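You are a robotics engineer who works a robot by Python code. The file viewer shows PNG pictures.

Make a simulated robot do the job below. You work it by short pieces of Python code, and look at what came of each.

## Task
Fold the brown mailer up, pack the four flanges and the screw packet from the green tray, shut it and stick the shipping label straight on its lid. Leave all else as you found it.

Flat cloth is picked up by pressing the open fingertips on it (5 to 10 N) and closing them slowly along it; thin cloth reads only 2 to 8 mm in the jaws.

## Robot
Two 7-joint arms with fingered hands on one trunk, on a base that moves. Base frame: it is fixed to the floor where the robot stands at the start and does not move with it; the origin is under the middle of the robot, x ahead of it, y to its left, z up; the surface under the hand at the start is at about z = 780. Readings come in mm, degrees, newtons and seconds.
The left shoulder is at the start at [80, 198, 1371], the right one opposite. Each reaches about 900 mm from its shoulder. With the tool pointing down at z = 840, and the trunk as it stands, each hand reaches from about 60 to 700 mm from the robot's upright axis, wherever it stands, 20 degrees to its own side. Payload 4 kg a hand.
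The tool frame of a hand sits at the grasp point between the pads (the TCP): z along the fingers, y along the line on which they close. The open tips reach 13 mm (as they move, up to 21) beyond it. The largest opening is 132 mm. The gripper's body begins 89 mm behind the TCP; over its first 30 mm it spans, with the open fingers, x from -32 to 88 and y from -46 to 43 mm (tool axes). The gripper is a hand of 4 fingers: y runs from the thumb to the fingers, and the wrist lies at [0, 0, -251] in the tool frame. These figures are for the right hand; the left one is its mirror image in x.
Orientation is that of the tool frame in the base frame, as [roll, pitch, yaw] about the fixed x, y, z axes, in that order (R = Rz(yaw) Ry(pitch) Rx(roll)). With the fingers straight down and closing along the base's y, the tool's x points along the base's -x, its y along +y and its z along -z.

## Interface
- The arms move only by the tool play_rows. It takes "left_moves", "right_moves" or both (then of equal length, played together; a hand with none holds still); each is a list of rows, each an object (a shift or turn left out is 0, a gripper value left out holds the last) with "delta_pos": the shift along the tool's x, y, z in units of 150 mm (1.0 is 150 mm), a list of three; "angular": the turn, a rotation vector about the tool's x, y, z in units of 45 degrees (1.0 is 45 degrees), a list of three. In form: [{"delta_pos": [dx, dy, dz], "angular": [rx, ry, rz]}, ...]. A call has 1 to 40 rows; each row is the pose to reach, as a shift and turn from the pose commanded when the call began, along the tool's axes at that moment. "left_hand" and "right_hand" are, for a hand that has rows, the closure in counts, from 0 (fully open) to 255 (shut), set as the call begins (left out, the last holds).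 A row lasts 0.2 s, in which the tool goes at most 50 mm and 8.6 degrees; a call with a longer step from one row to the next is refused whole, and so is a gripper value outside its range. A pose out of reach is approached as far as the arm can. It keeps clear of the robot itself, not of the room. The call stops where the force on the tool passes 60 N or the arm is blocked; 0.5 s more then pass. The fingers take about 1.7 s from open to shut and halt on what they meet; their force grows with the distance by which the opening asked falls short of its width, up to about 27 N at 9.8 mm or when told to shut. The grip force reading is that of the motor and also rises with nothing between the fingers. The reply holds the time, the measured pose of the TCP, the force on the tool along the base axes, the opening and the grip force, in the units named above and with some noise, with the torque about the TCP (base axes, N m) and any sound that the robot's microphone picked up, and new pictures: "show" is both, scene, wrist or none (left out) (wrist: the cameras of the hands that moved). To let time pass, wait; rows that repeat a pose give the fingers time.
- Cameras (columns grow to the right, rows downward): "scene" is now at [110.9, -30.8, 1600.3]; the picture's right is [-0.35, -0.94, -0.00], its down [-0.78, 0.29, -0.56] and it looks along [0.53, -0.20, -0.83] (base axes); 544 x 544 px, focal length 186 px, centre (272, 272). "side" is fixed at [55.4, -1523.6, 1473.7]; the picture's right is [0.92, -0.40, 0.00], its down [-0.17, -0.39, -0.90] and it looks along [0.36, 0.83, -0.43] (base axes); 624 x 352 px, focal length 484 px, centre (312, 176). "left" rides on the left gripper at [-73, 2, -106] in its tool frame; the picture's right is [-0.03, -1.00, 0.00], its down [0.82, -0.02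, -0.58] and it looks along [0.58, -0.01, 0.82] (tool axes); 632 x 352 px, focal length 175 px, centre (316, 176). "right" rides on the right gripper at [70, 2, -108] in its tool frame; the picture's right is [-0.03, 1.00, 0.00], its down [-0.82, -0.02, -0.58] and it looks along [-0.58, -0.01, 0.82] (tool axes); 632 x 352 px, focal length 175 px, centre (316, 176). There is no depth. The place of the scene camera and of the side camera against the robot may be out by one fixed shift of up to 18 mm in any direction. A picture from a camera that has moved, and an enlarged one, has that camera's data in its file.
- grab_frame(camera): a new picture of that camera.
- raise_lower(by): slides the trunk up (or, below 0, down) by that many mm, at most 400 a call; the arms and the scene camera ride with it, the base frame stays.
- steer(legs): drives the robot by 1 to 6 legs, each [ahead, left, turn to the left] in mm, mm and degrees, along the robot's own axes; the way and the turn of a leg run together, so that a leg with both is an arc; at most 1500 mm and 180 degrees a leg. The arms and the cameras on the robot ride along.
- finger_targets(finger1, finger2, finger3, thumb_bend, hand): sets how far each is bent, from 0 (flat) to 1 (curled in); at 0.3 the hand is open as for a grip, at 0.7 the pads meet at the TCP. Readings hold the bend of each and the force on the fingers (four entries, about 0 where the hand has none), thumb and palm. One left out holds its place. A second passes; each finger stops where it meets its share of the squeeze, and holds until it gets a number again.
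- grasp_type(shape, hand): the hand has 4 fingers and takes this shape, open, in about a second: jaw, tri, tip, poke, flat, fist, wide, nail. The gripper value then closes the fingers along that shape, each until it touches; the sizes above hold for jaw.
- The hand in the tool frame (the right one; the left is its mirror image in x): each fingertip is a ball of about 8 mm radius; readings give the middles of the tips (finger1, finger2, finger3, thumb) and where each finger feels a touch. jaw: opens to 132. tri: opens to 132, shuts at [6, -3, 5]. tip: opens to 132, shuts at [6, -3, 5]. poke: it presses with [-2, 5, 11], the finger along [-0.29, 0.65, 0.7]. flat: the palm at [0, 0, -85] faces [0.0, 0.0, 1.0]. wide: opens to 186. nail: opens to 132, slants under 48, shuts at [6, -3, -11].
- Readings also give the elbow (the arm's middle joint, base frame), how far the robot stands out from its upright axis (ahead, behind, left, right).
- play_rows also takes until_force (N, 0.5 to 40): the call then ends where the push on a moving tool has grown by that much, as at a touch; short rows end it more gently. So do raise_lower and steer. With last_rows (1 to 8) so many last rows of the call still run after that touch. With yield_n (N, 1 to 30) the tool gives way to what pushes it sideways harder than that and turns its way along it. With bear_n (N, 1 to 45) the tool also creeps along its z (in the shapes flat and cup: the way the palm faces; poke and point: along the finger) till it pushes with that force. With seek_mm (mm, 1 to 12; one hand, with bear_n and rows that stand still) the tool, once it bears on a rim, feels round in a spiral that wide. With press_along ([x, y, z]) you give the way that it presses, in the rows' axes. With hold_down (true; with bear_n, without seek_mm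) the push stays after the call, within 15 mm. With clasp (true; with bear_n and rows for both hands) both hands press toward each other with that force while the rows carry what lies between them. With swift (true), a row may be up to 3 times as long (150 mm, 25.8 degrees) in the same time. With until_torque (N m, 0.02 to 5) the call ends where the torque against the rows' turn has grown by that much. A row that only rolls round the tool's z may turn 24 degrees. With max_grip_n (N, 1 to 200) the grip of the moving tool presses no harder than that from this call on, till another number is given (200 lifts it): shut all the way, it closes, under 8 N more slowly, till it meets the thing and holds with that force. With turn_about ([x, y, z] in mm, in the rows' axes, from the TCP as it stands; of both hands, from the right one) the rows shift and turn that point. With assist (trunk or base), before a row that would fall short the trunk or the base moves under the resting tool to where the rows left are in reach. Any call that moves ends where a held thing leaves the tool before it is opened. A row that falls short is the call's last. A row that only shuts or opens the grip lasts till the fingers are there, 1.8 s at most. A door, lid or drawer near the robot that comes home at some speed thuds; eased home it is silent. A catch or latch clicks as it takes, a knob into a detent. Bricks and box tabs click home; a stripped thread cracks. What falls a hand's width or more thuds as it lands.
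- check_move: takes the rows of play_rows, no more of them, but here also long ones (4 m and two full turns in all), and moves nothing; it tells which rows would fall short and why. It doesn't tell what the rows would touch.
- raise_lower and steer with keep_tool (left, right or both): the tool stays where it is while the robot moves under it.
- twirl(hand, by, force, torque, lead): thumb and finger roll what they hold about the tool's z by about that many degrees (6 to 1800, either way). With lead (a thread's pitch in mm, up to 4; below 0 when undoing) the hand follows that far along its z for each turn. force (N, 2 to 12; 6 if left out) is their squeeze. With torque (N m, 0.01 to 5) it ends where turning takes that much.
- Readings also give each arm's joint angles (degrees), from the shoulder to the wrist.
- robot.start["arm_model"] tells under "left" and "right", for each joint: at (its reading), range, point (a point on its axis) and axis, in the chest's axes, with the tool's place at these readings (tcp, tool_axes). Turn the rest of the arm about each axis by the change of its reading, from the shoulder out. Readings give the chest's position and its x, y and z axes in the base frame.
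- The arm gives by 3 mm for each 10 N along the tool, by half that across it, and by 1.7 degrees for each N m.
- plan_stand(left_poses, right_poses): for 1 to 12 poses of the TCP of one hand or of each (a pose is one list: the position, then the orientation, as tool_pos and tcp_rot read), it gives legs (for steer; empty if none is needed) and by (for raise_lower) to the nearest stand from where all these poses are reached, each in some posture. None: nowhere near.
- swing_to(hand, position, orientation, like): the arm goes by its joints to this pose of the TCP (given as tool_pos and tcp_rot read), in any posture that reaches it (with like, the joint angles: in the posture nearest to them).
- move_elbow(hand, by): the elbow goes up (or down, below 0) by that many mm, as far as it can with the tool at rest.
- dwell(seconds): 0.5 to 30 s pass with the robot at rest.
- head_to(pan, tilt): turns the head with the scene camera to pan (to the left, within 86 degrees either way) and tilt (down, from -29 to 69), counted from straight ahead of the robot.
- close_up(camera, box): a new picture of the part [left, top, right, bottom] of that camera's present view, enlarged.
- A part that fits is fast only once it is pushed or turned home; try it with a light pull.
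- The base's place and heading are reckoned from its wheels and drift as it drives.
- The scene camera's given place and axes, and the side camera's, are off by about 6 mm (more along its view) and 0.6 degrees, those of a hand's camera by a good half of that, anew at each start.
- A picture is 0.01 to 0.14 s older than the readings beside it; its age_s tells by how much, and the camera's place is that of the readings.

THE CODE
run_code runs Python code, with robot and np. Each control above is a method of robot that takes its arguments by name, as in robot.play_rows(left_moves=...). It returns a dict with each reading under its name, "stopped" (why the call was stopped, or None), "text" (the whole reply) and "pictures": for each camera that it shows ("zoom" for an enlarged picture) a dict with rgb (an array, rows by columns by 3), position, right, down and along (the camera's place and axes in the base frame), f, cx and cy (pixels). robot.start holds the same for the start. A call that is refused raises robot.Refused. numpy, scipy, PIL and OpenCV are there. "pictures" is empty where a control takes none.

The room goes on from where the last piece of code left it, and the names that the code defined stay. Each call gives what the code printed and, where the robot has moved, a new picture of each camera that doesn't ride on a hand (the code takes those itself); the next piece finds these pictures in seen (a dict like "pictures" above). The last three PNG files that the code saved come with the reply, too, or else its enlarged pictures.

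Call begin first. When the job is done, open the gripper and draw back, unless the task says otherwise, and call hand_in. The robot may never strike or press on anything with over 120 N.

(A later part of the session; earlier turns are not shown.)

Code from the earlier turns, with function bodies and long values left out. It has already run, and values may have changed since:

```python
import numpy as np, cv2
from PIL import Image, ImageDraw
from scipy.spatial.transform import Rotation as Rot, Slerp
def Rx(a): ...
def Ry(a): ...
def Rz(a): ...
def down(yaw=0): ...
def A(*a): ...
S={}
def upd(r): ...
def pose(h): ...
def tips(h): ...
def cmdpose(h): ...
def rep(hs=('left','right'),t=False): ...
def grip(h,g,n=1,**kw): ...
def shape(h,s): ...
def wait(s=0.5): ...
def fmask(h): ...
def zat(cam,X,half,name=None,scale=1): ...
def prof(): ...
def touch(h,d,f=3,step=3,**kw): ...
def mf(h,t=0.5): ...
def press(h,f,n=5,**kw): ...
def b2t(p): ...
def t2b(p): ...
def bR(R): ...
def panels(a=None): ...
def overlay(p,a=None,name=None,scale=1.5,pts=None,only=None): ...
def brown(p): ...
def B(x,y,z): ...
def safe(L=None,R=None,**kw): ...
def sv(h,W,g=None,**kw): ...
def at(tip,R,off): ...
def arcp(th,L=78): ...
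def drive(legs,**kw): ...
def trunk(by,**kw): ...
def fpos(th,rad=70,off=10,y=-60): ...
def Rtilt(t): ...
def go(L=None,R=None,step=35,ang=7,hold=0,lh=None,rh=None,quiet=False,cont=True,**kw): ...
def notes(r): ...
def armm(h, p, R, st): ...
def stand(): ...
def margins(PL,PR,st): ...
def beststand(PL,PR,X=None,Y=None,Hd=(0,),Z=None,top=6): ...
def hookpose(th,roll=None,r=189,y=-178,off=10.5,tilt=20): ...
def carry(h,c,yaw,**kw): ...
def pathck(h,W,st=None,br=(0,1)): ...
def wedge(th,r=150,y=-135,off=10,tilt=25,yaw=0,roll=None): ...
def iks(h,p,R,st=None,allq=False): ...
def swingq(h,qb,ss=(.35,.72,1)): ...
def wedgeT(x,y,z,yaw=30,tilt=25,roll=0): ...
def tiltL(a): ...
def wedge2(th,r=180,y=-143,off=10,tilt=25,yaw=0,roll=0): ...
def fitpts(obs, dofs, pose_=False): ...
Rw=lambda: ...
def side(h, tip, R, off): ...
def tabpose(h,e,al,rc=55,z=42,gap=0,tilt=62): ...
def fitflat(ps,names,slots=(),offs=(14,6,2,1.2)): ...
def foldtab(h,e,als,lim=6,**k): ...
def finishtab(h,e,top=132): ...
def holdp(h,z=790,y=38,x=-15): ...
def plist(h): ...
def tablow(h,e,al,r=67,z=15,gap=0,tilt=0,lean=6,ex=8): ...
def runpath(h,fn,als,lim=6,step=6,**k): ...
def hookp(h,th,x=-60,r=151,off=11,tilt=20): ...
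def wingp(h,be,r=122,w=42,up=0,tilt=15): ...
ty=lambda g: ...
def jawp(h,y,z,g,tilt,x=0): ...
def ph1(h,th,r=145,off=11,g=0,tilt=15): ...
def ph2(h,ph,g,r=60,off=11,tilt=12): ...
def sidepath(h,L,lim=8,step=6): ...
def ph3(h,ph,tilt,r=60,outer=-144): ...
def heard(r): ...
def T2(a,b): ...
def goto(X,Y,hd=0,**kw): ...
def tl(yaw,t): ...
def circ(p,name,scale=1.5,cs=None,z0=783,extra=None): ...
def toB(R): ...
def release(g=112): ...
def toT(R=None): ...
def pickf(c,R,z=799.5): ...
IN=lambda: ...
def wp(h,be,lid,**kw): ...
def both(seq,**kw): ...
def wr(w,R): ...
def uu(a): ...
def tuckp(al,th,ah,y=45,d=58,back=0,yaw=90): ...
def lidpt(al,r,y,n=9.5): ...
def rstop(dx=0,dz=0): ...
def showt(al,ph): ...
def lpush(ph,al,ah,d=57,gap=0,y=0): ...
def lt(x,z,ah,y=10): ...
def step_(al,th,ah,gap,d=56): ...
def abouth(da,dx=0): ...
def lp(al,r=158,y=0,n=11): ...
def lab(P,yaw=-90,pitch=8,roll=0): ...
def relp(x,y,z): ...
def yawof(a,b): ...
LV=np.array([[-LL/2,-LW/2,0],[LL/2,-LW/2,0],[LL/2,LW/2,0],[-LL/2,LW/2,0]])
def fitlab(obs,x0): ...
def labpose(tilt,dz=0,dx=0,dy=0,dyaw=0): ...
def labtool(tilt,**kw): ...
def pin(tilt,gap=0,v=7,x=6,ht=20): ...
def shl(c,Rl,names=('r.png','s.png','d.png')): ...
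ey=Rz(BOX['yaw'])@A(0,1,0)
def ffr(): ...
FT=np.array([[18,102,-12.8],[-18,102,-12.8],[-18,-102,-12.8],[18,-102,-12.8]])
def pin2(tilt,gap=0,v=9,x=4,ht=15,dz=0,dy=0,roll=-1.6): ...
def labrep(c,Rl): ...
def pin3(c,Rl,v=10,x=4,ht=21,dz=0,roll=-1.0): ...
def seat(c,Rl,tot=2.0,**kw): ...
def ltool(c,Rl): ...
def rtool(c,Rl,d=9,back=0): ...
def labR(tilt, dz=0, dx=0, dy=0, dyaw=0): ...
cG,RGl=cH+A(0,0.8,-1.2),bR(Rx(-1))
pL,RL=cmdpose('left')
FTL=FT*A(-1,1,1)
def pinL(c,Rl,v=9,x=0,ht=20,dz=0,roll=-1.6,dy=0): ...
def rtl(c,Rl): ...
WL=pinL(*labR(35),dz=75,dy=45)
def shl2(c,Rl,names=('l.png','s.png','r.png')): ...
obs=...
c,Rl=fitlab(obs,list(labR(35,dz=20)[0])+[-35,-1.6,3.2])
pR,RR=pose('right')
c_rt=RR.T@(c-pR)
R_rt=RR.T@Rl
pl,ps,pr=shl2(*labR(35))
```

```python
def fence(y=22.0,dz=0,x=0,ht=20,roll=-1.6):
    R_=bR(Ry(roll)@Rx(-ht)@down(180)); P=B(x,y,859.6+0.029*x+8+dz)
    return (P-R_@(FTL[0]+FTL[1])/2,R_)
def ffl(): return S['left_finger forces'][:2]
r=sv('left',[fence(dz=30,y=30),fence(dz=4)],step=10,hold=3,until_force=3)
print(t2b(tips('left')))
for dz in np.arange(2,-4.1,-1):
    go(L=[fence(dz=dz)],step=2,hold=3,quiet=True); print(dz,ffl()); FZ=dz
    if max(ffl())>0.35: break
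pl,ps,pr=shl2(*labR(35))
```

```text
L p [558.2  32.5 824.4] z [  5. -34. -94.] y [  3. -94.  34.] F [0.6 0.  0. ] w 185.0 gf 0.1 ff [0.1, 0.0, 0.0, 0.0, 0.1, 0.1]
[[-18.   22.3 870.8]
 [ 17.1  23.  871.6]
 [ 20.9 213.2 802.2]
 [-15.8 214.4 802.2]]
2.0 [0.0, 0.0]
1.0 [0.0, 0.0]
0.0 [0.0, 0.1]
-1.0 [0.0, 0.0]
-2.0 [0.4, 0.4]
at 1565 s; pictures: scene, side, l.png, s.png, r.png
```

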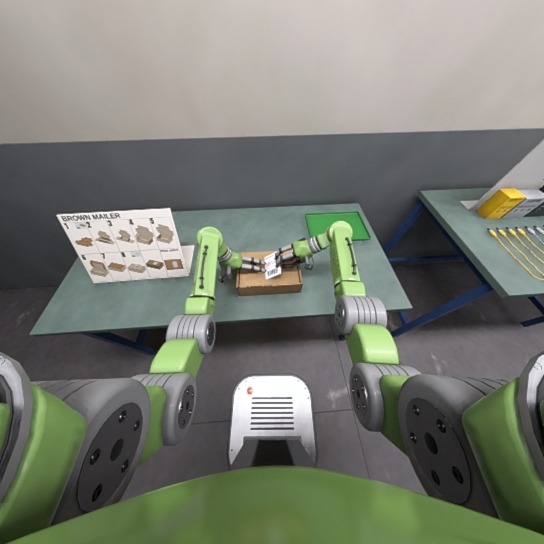

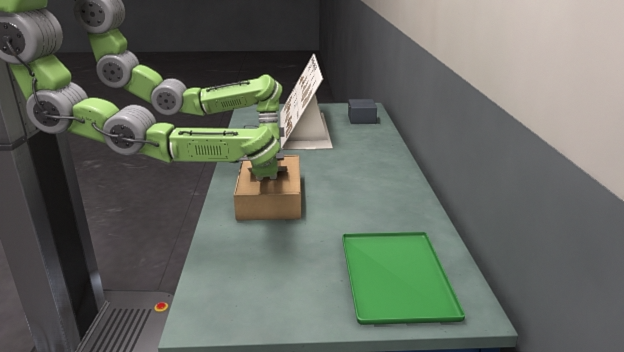

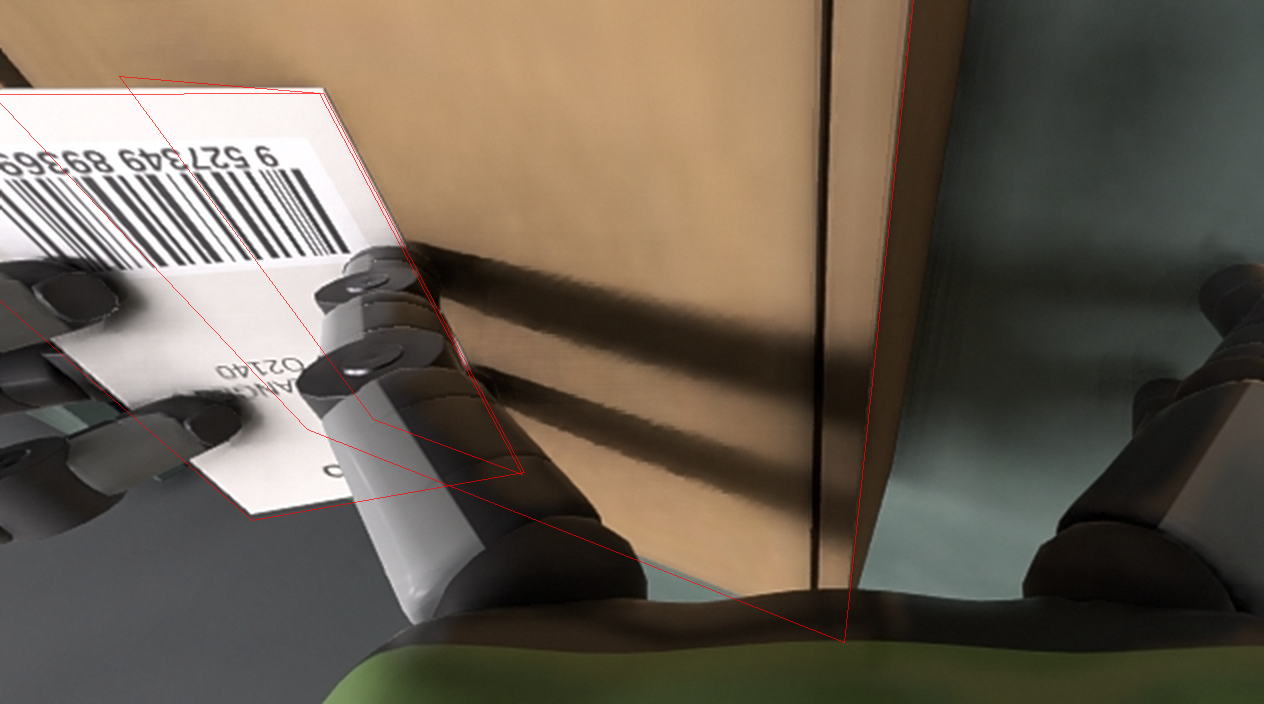

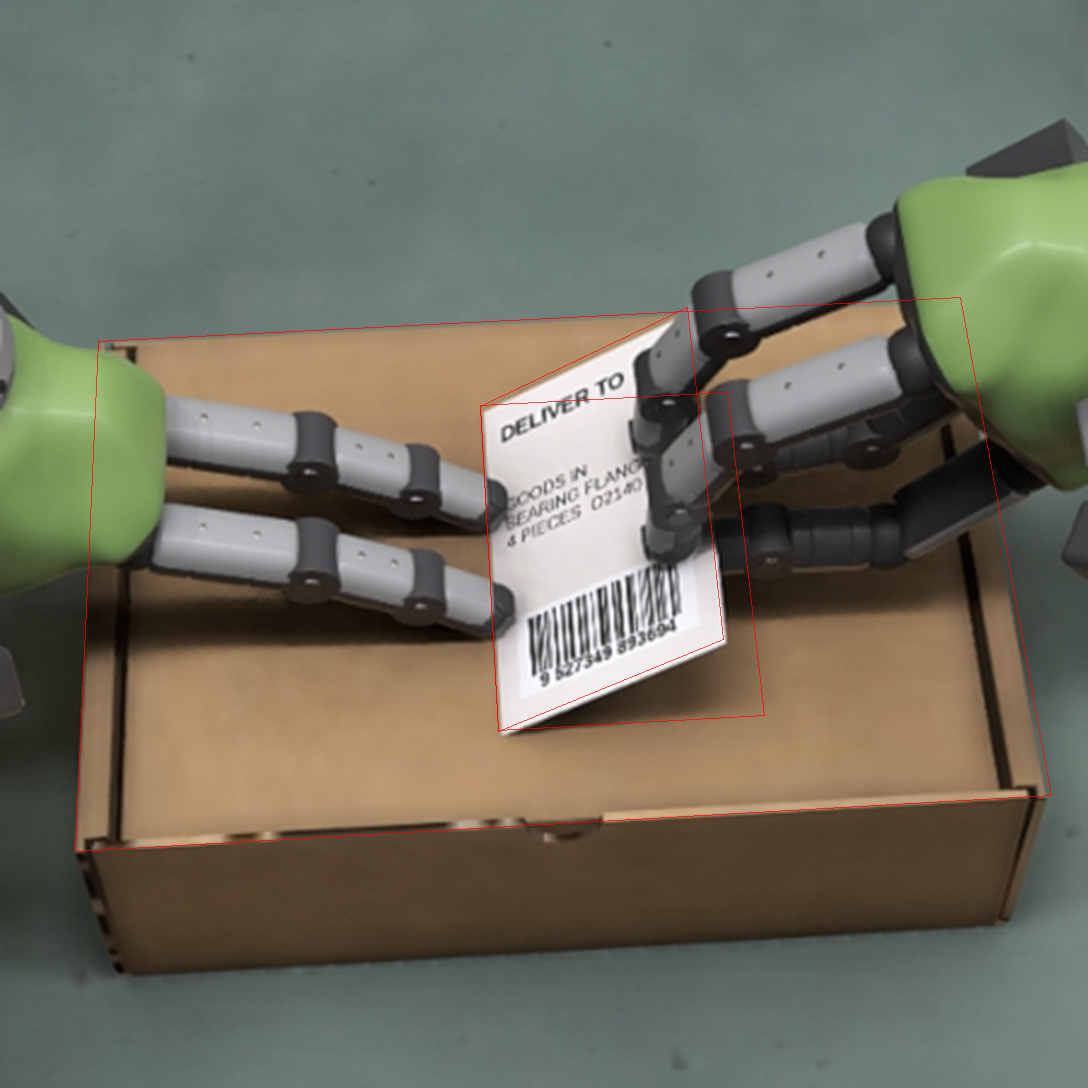

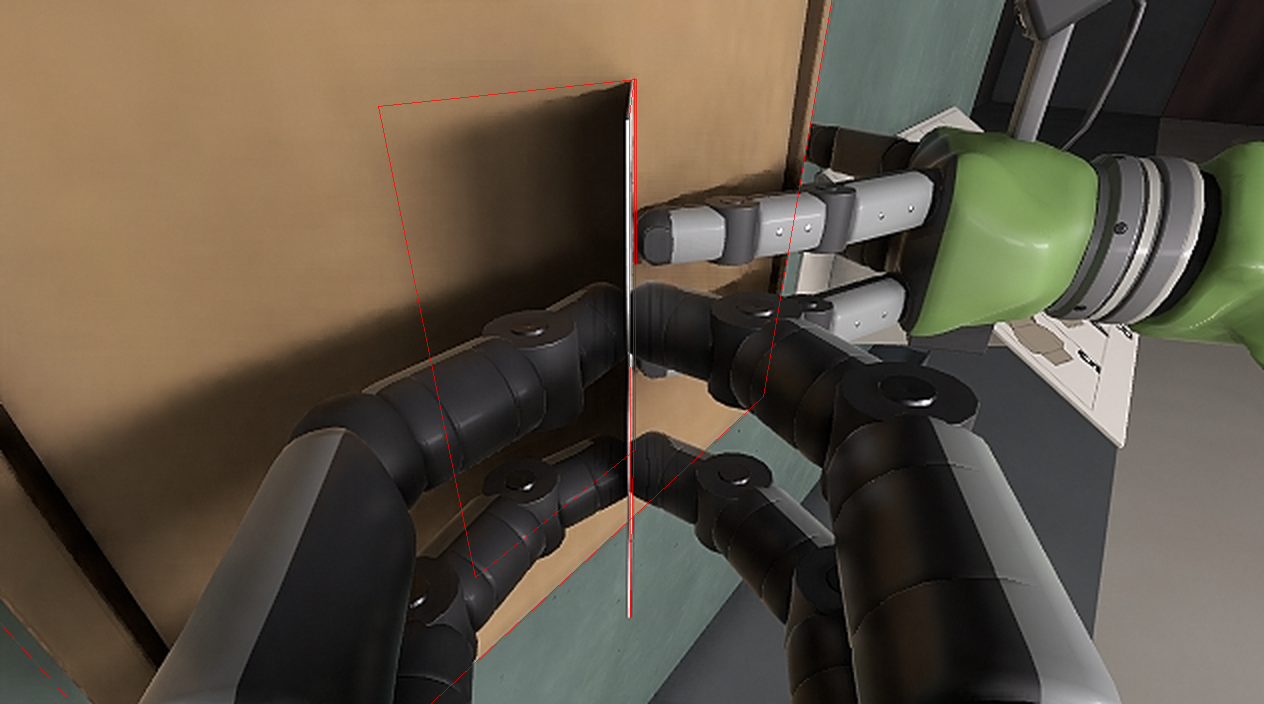

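```python
r=upd(robot.finger_targets(finger1=0.6,finger2=0.6,hand='right')); notes(r); rep(['left','right'])
pl0,ps0,pr0=shl2(*labR(35),names=('l0.png','s0.png','r0.png'))
pR,RR=cmdpose('right'); c,Rl=labR(35)
r=go(R=[(pR-Rl[:,1]*4,RR)],step=1,hold=3); rep('left')
pl,ps,pr=shl2(*labR(35),names=('l.png','s.png','r.png'))
a=Image.open('s0.png').crop((400,280,850,780)); b=Image.open('s.png').crop((400,280,850,780)); im=Image.new('RGB',(900,500)); im.paste(a,(0,0)); im.paste(b,(450,0)); im.resize((1350,750),Image.LANCZOS).save('s.png')
```

```text
L p [557.3  29.1 819.3] z [  5. -34. -94.] y [  4. -94.  34.] F [-0.2  0.6 -0.2] w 185.1 gf 0.0 ff [0.4, 0.4, 0.1, 0.0, 0.0, 0.1]
R p [ 562.  -120.4  898.7] z [ -4.  81. -59.] y [-9. 58. 81.] F [0.  0.  0.1] w 13.6 gf 0.1 ff [0.0, 0.1, 0.0, 0.1, 0.0, 0.0]
R p [ 561.7 -124.7  902. ] z [ -4.  81. -59.] y [-9. 58. 81.] F [-0.1 -0.4  0.5] w 14.0 gf 0.0 ff [0.0, 0.1, 0.0, 0.0, 0.0, 0.0]
L p [557.3  29.1 819.3] z [  5. -34. -94.] y [  4. -94.  34.] F [ 0.4 -0.1  1.1] w 185.1 gf 0.1 ff [0.4, 0.4, 0.1, 0.0, 0.0, 0.1]
at 1567 s; pictures: scene, side, l.png, r.png, s.png
```

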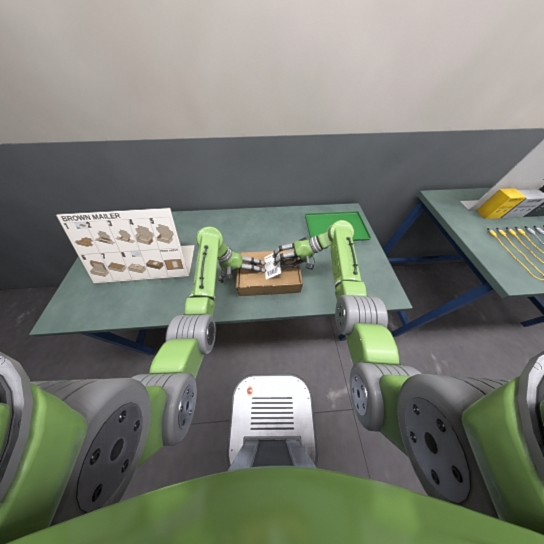

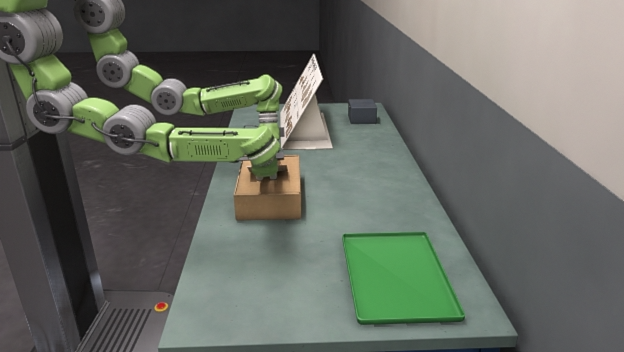

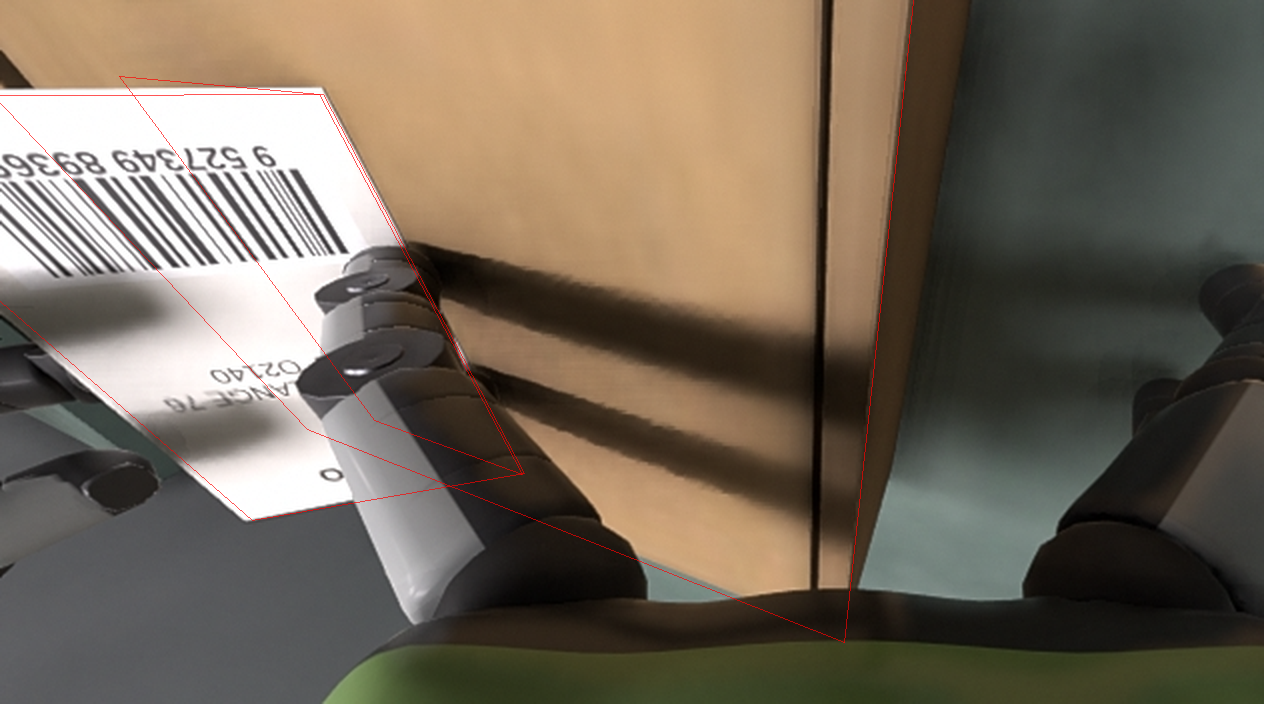

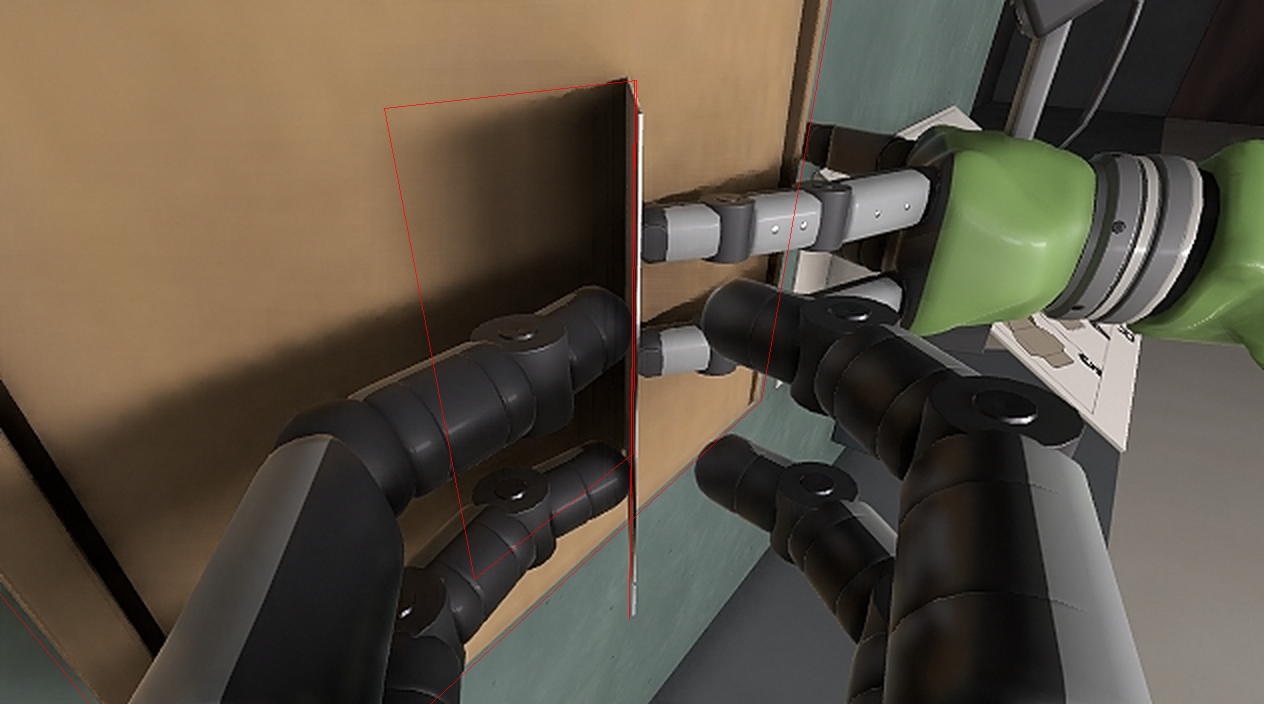

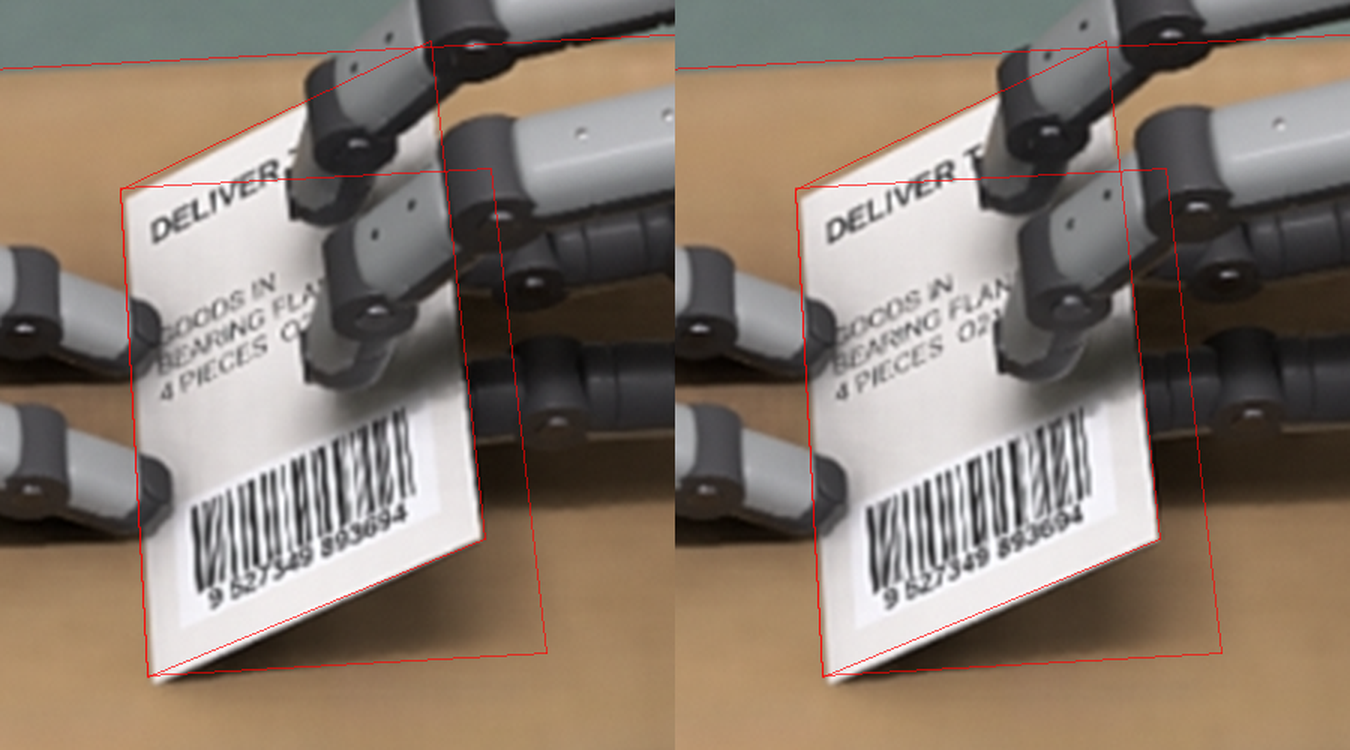

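```python
pR,RR=cmdpose('right'); c,Rl=labR(35)
ball=lambda p,R: p+R@A(0,-7.5,5)
E=B(0,17.5,859.6)
print('ball in label',(ball(*pose('right'))-c)@Rl)
p1=pR-Rl[:,1]*7.0
W=[(p1,RR)]
b1=ball(p1,RR)
for a in (4,8,12):
    b=E+Rot.from_rotvec(Rl[:,0]*np.radians(a)).as_matrix()@(b1-E); W.append((p1+b-b1,RR))
print([t2b(w[0]).round(1) for w in W])
r=go(R=W[:1],step=1.2,hold=2)
print('ball in label',(ball(*pose('right'))-c)@Rl)
pl,ps,pr=shl2(*labR(35),names=('l0.png','s0.png','r0.png'))
r=go(R=W[1:],step=1.5,hold=3,until_force=3); rep('left')
pl,ps,pr=shl2(*labR(23))
```

```text
ball in label [ -2.3 -30.9  -7.4]
[array([ -3.3, -47.5, 905. ]), array([ -3.2, -49.9, 900.4]), array([ -3.1, -52. , 895.6]), array([ -2.9, -53.7, 890.6])]
R p [ 563.6 -131.3  905.7] z [ -4.  81. -59.] y [-9. 58. 81.] F [ 0.2 -0.6  0.3] w 14.1 gf 0.1 ff [0.0, 0.0, 0.0, 0.0, 0.0, 0.1]
ball in label [ -0.7 -38.5  -8.2]
R p [ 561.9 -135.1  889.8] z [ -4.  81. -59.] y [-9. 58. 81.] F [-0.2  0.6 -0.5] w 14.1 gf 0.0 ff [0.0, 0.0, 0.1, 0.1, 0.1, 0.1]
L p [557.3  29.  819.4] z [  5. -34. -94.] y [  4. -94.  34.] F [0.5 0.4 1. ] w 185.0 gf 0.0 ff [0.3, 0.5, 0.1, 0.1, 0.0, 0.0]
at 1573 s; pictures: scene, side, l.png, s.png, r.png
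```

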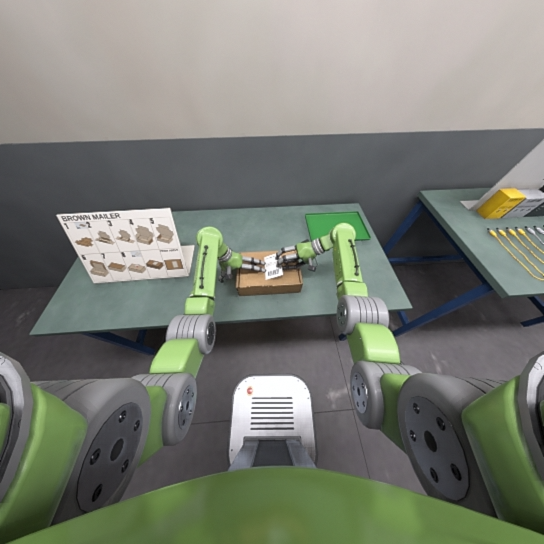

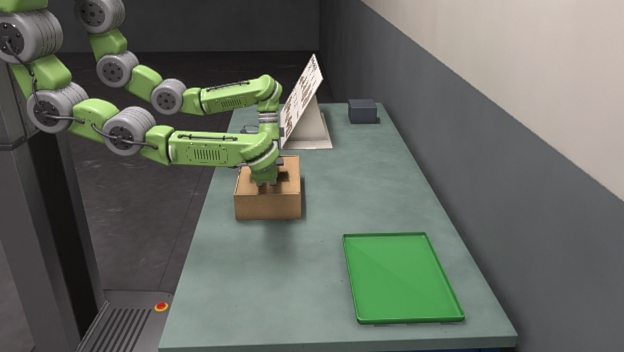

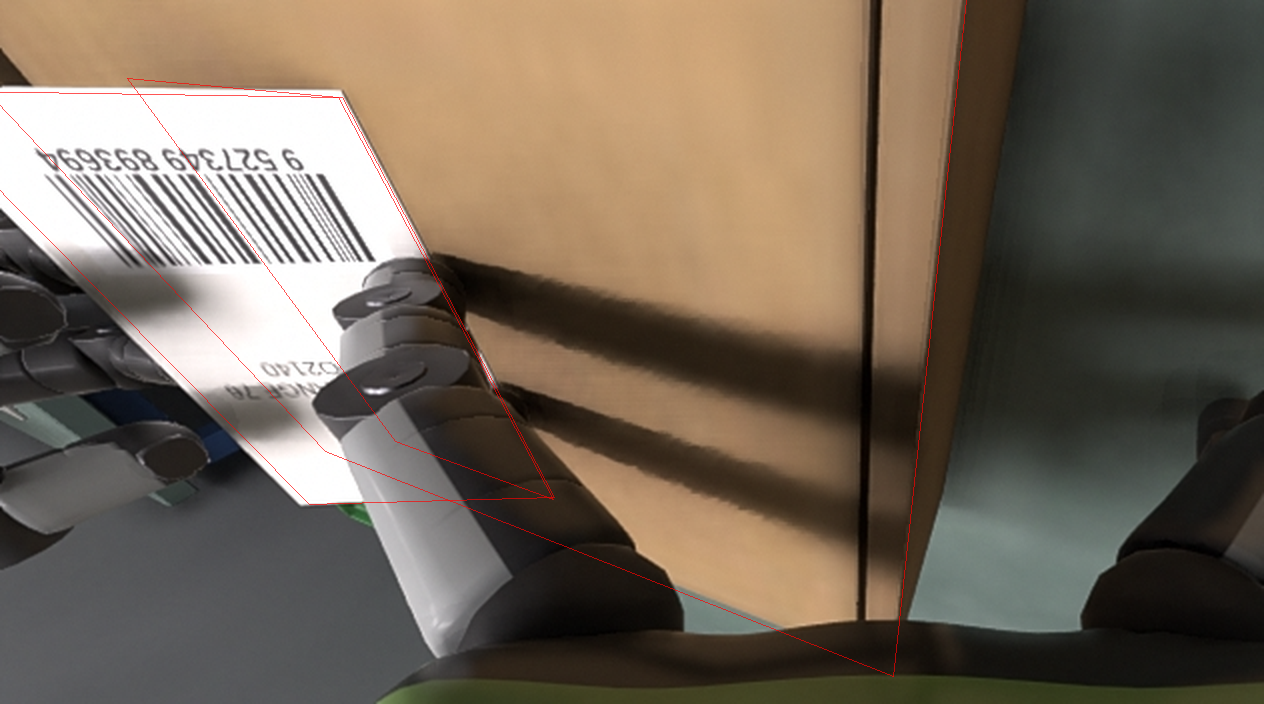

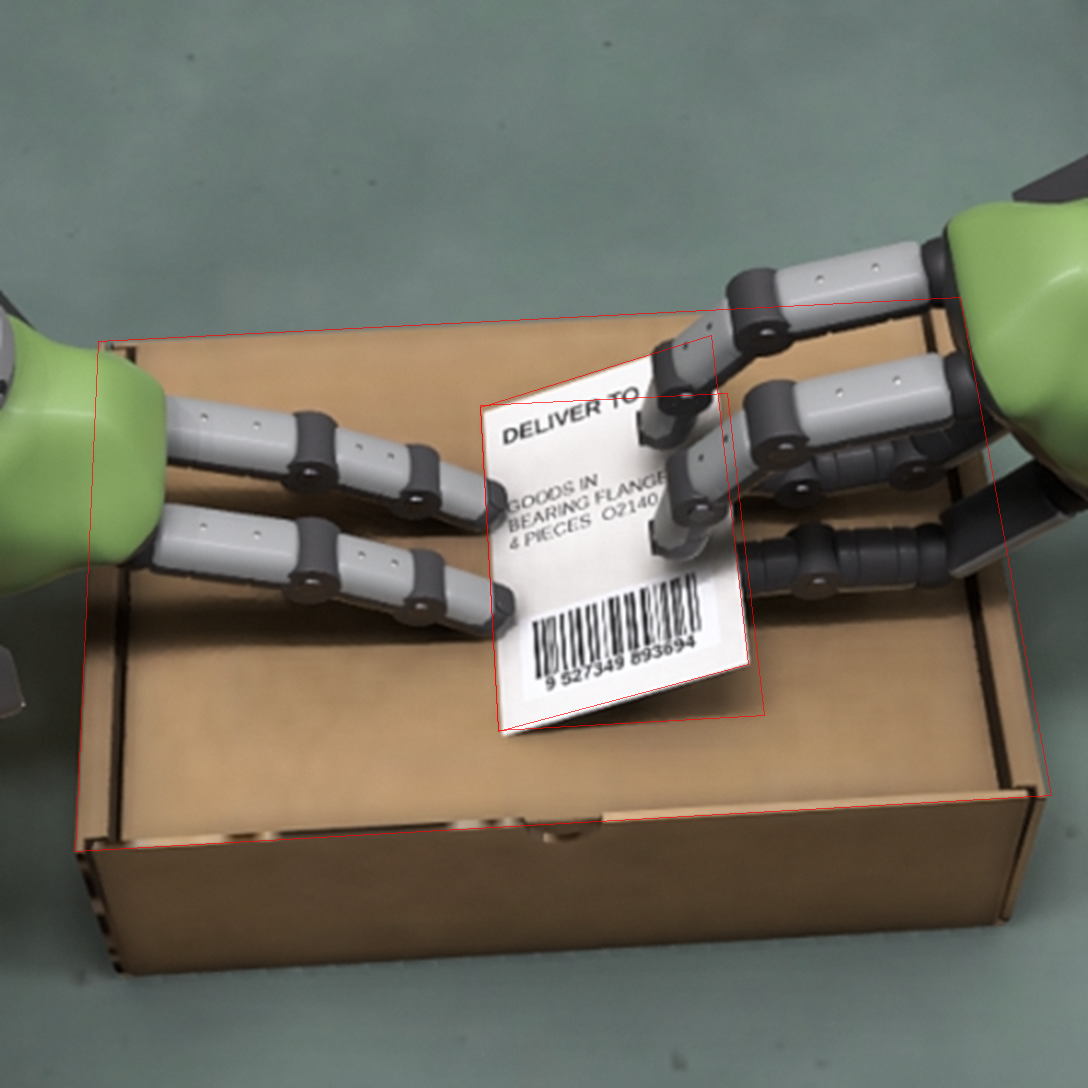

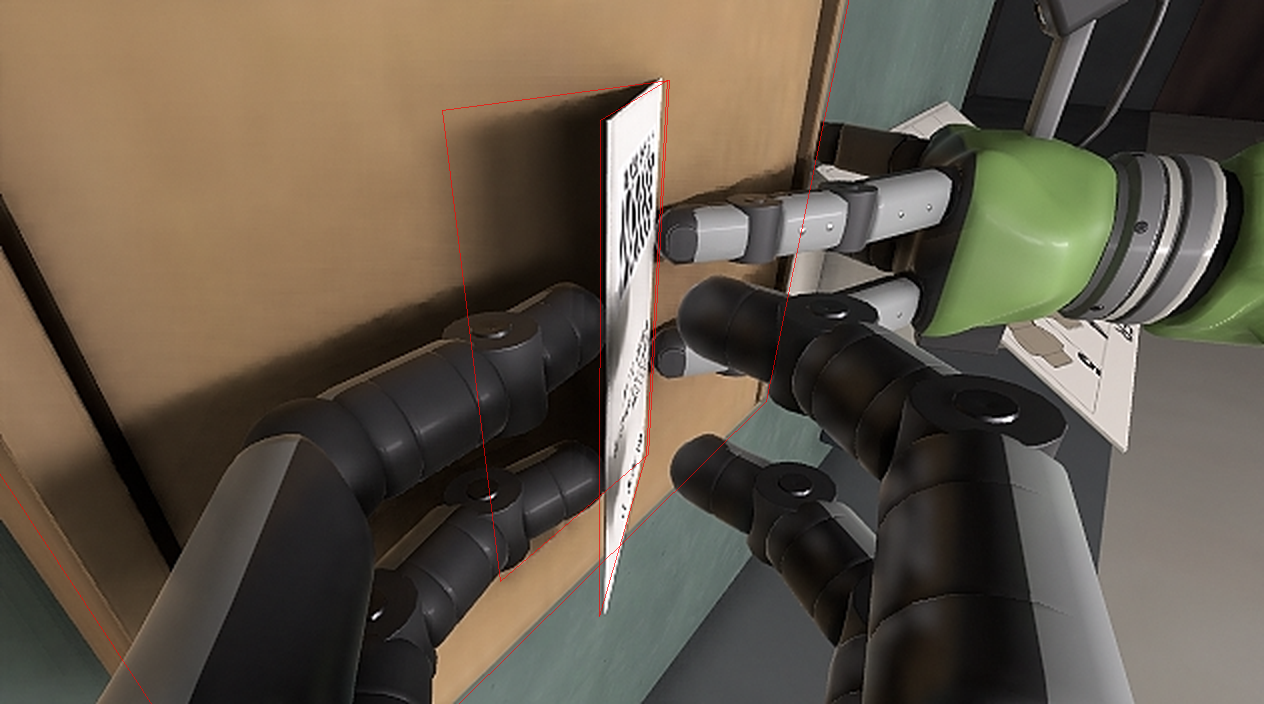

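```python
pR,RR=cmdpose('right')
r=go(R=[(pR-ey*4+A(0,0,-4),RR),(pR-ey*8+A(0,0,-6.5),RR),(pR-ey*20+A(0,0,-6.5),RR)],step=1.2,hold=3,until_force=3); rep('left'); print(heard(r))
pl,ps,pr=shl2(*labR(0))
```

```text
R p [ 563.2 -155.1  883.5] z [ -4.  81. -59.] y [-9. 58. 81.] F [ 0.2 -0.3 -0.3] w 14.1 gf 0.1 ff [0.1, 0.0, 0.0, 0.0, 0.0, 0.0]
L p [557.4  29.7 819.1] z [  5. -34. -94.] y [  4. -94.  34.] F [ 0.8 -1.3  1.8] w 185.0 gf 0.1 ff [0.5, 0.6, 0.0, 0.1, 0.0, 0.0]
[]
at 1577 s; pictures: scene, side, l.png, s.png, r.png
```

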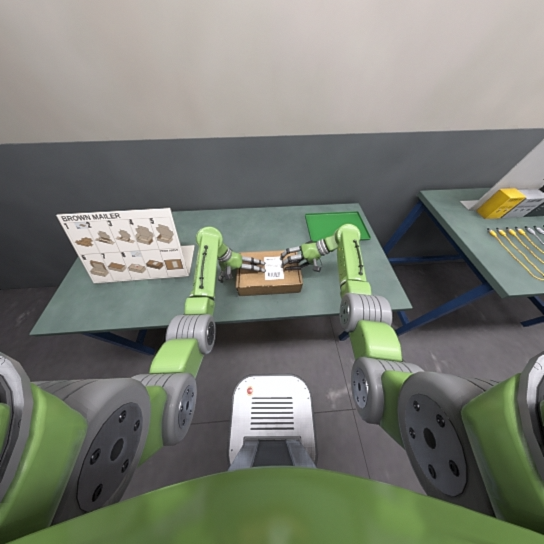

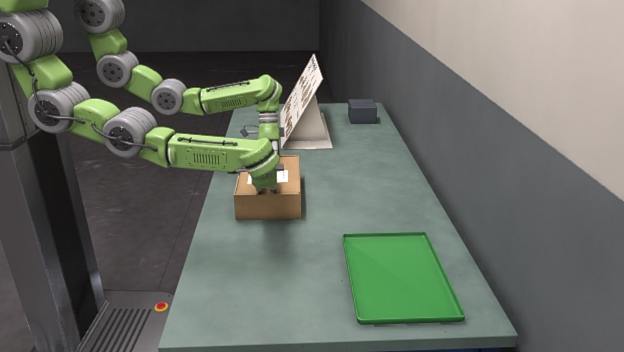

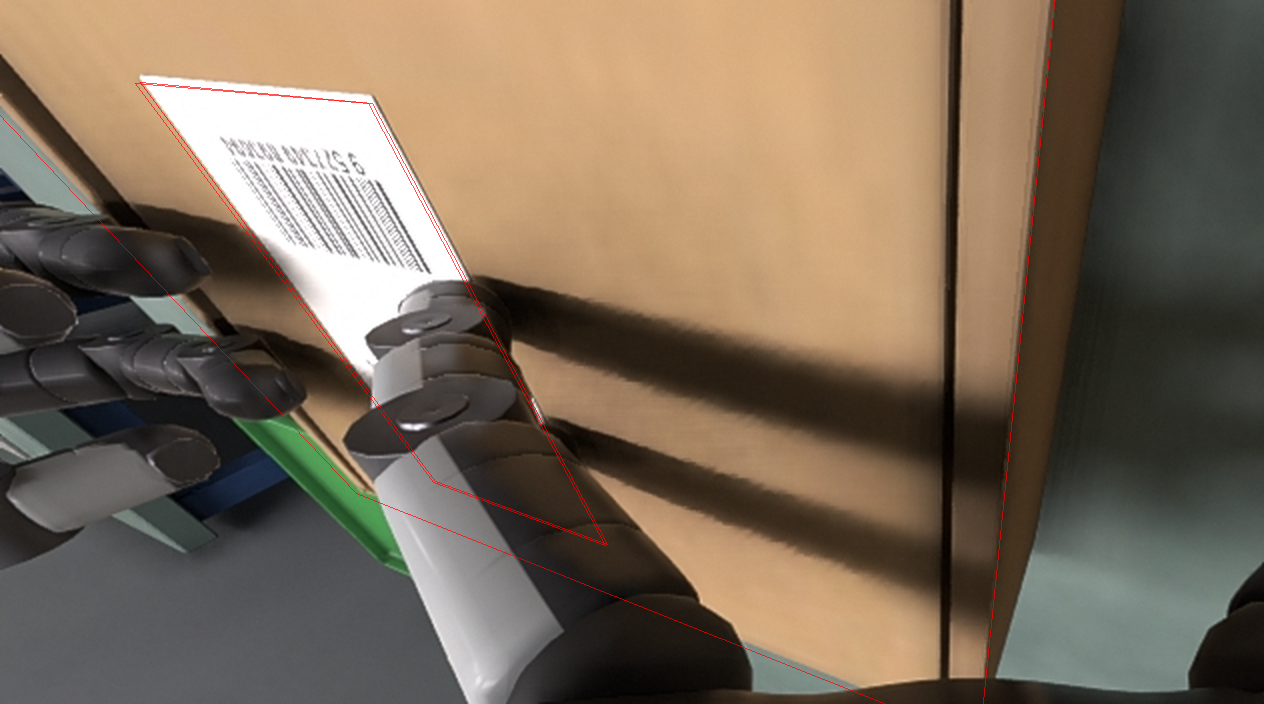

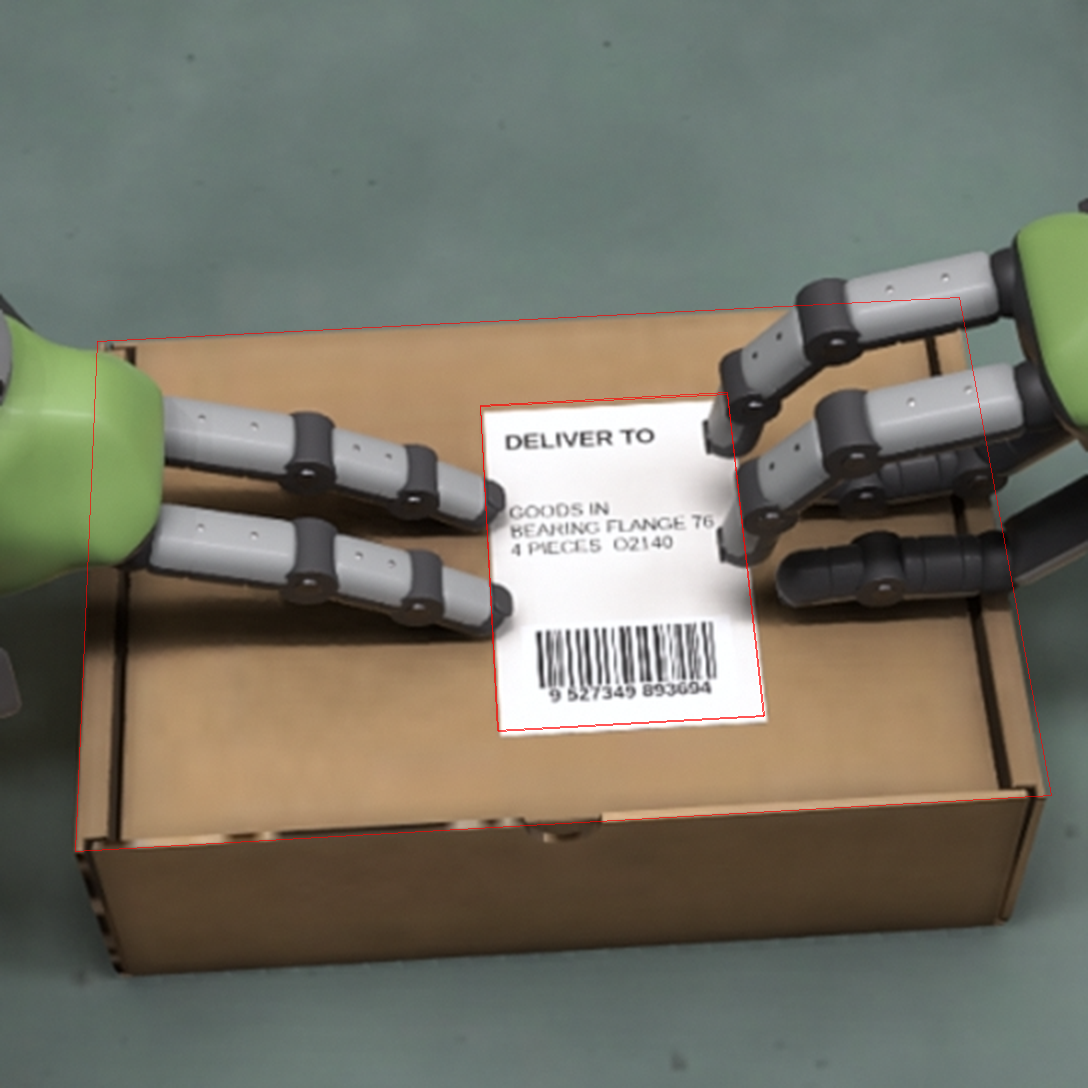

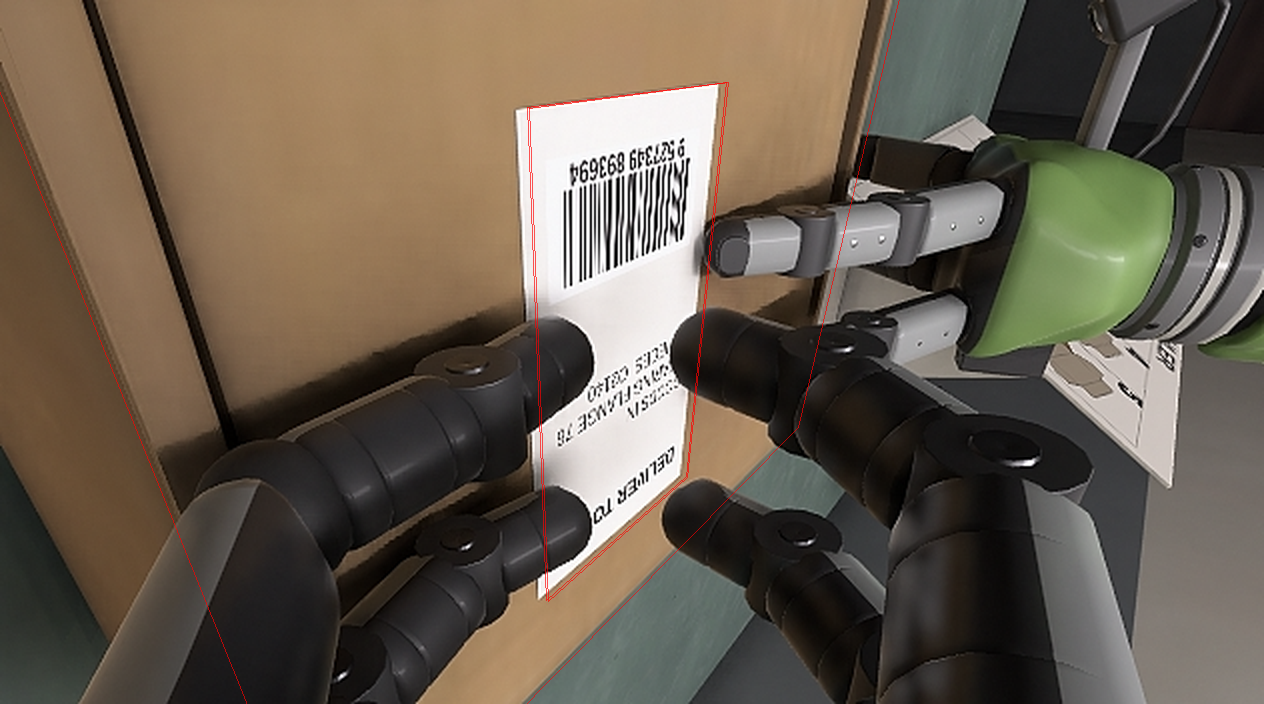

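```python
pL,RL=cmdpose('left'); pR,RR=cmdpose('right')
r=go(L=[(pL+A(0,0,6)+ey*2,RL),(pL+A(0,0,90)+ey*50,RL)],step=10,hold=1)
r=go(R=[(pR+A(0,0,40)-ey*10,RR)],step=10)
shape('left','jaw')
pL,RL=cmdpose('left')
r=sv('left',[(pL+A(-10,55,15),RL)],step=15)
shape('right','jaw')
r=grip('right',215,7,max_grip_n=15)
def prs(x,y,dz=0,yaw=0): return (B(x,y,859.6+0.029*x+13+dz),bR(Ry(-1.6)@down(yaw)))
r=sv('right',[prs(0,-35,45),prs(0,-20.5,12)],step=12,ang=4,hold=2)
print(t2b(tips('right')))
pl,ps,pr=shl2(*labR(0))
```

```text
L p [554.4  81.4 908.9] z [  4. -34. -94.] y [  5. -94.  34.] F [-0.1 -0.8 -0.2] w 185.1 gf 0.0 ff [0.0, 0.0, 0.0, 0.1, 0.1, 0.1]
R p [ 564.  -166.5  923. ] z [ -4.  81. -59.] y [-9. 58. 81.] F [ 0.8 -0.1 -0.4] w 14.1 gf 0.2 ff [0.0, 0.1, 0.1, 0.0, 0.0, 0.1]
L p [546.6 136.5 924.5] z [  4. -34. -94.] y [  5. -94.  34.] F [0.3 0.5 0.2] w 131.9 gf 0.1 ff [0.0, 0.0, 0.0, 0.0, 0.0, 0.0]
R p [ 564.1 -166.2  922.8] z [ -4.  81. -59.] y [-9. 58. 81.] F [-0.  -0.2 -0.1] w 20.6 gf 0.1 ff [0.0, 0.0, 0.0, 0.1, 0.0, 0.0]
R p [ 564.2 -100.5  885.7] z [   3.    1. -100.] y [ -6. 100.   1.] F [-0.1 -0.  -0.1] w 20.6 gf 0.0 ff [0.1, 0.0, 0.0, 0.1, 0.0, 0.0]
[[-17.9  -1.3 880.1]
 [ 18.3  -2.2 881.4]
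 [ 17.9 -36.8 880.6]
 [-17.6 -38.  879. ]]
at 1592 s; pictures: scene, side, l.png, s.png, r.png
```

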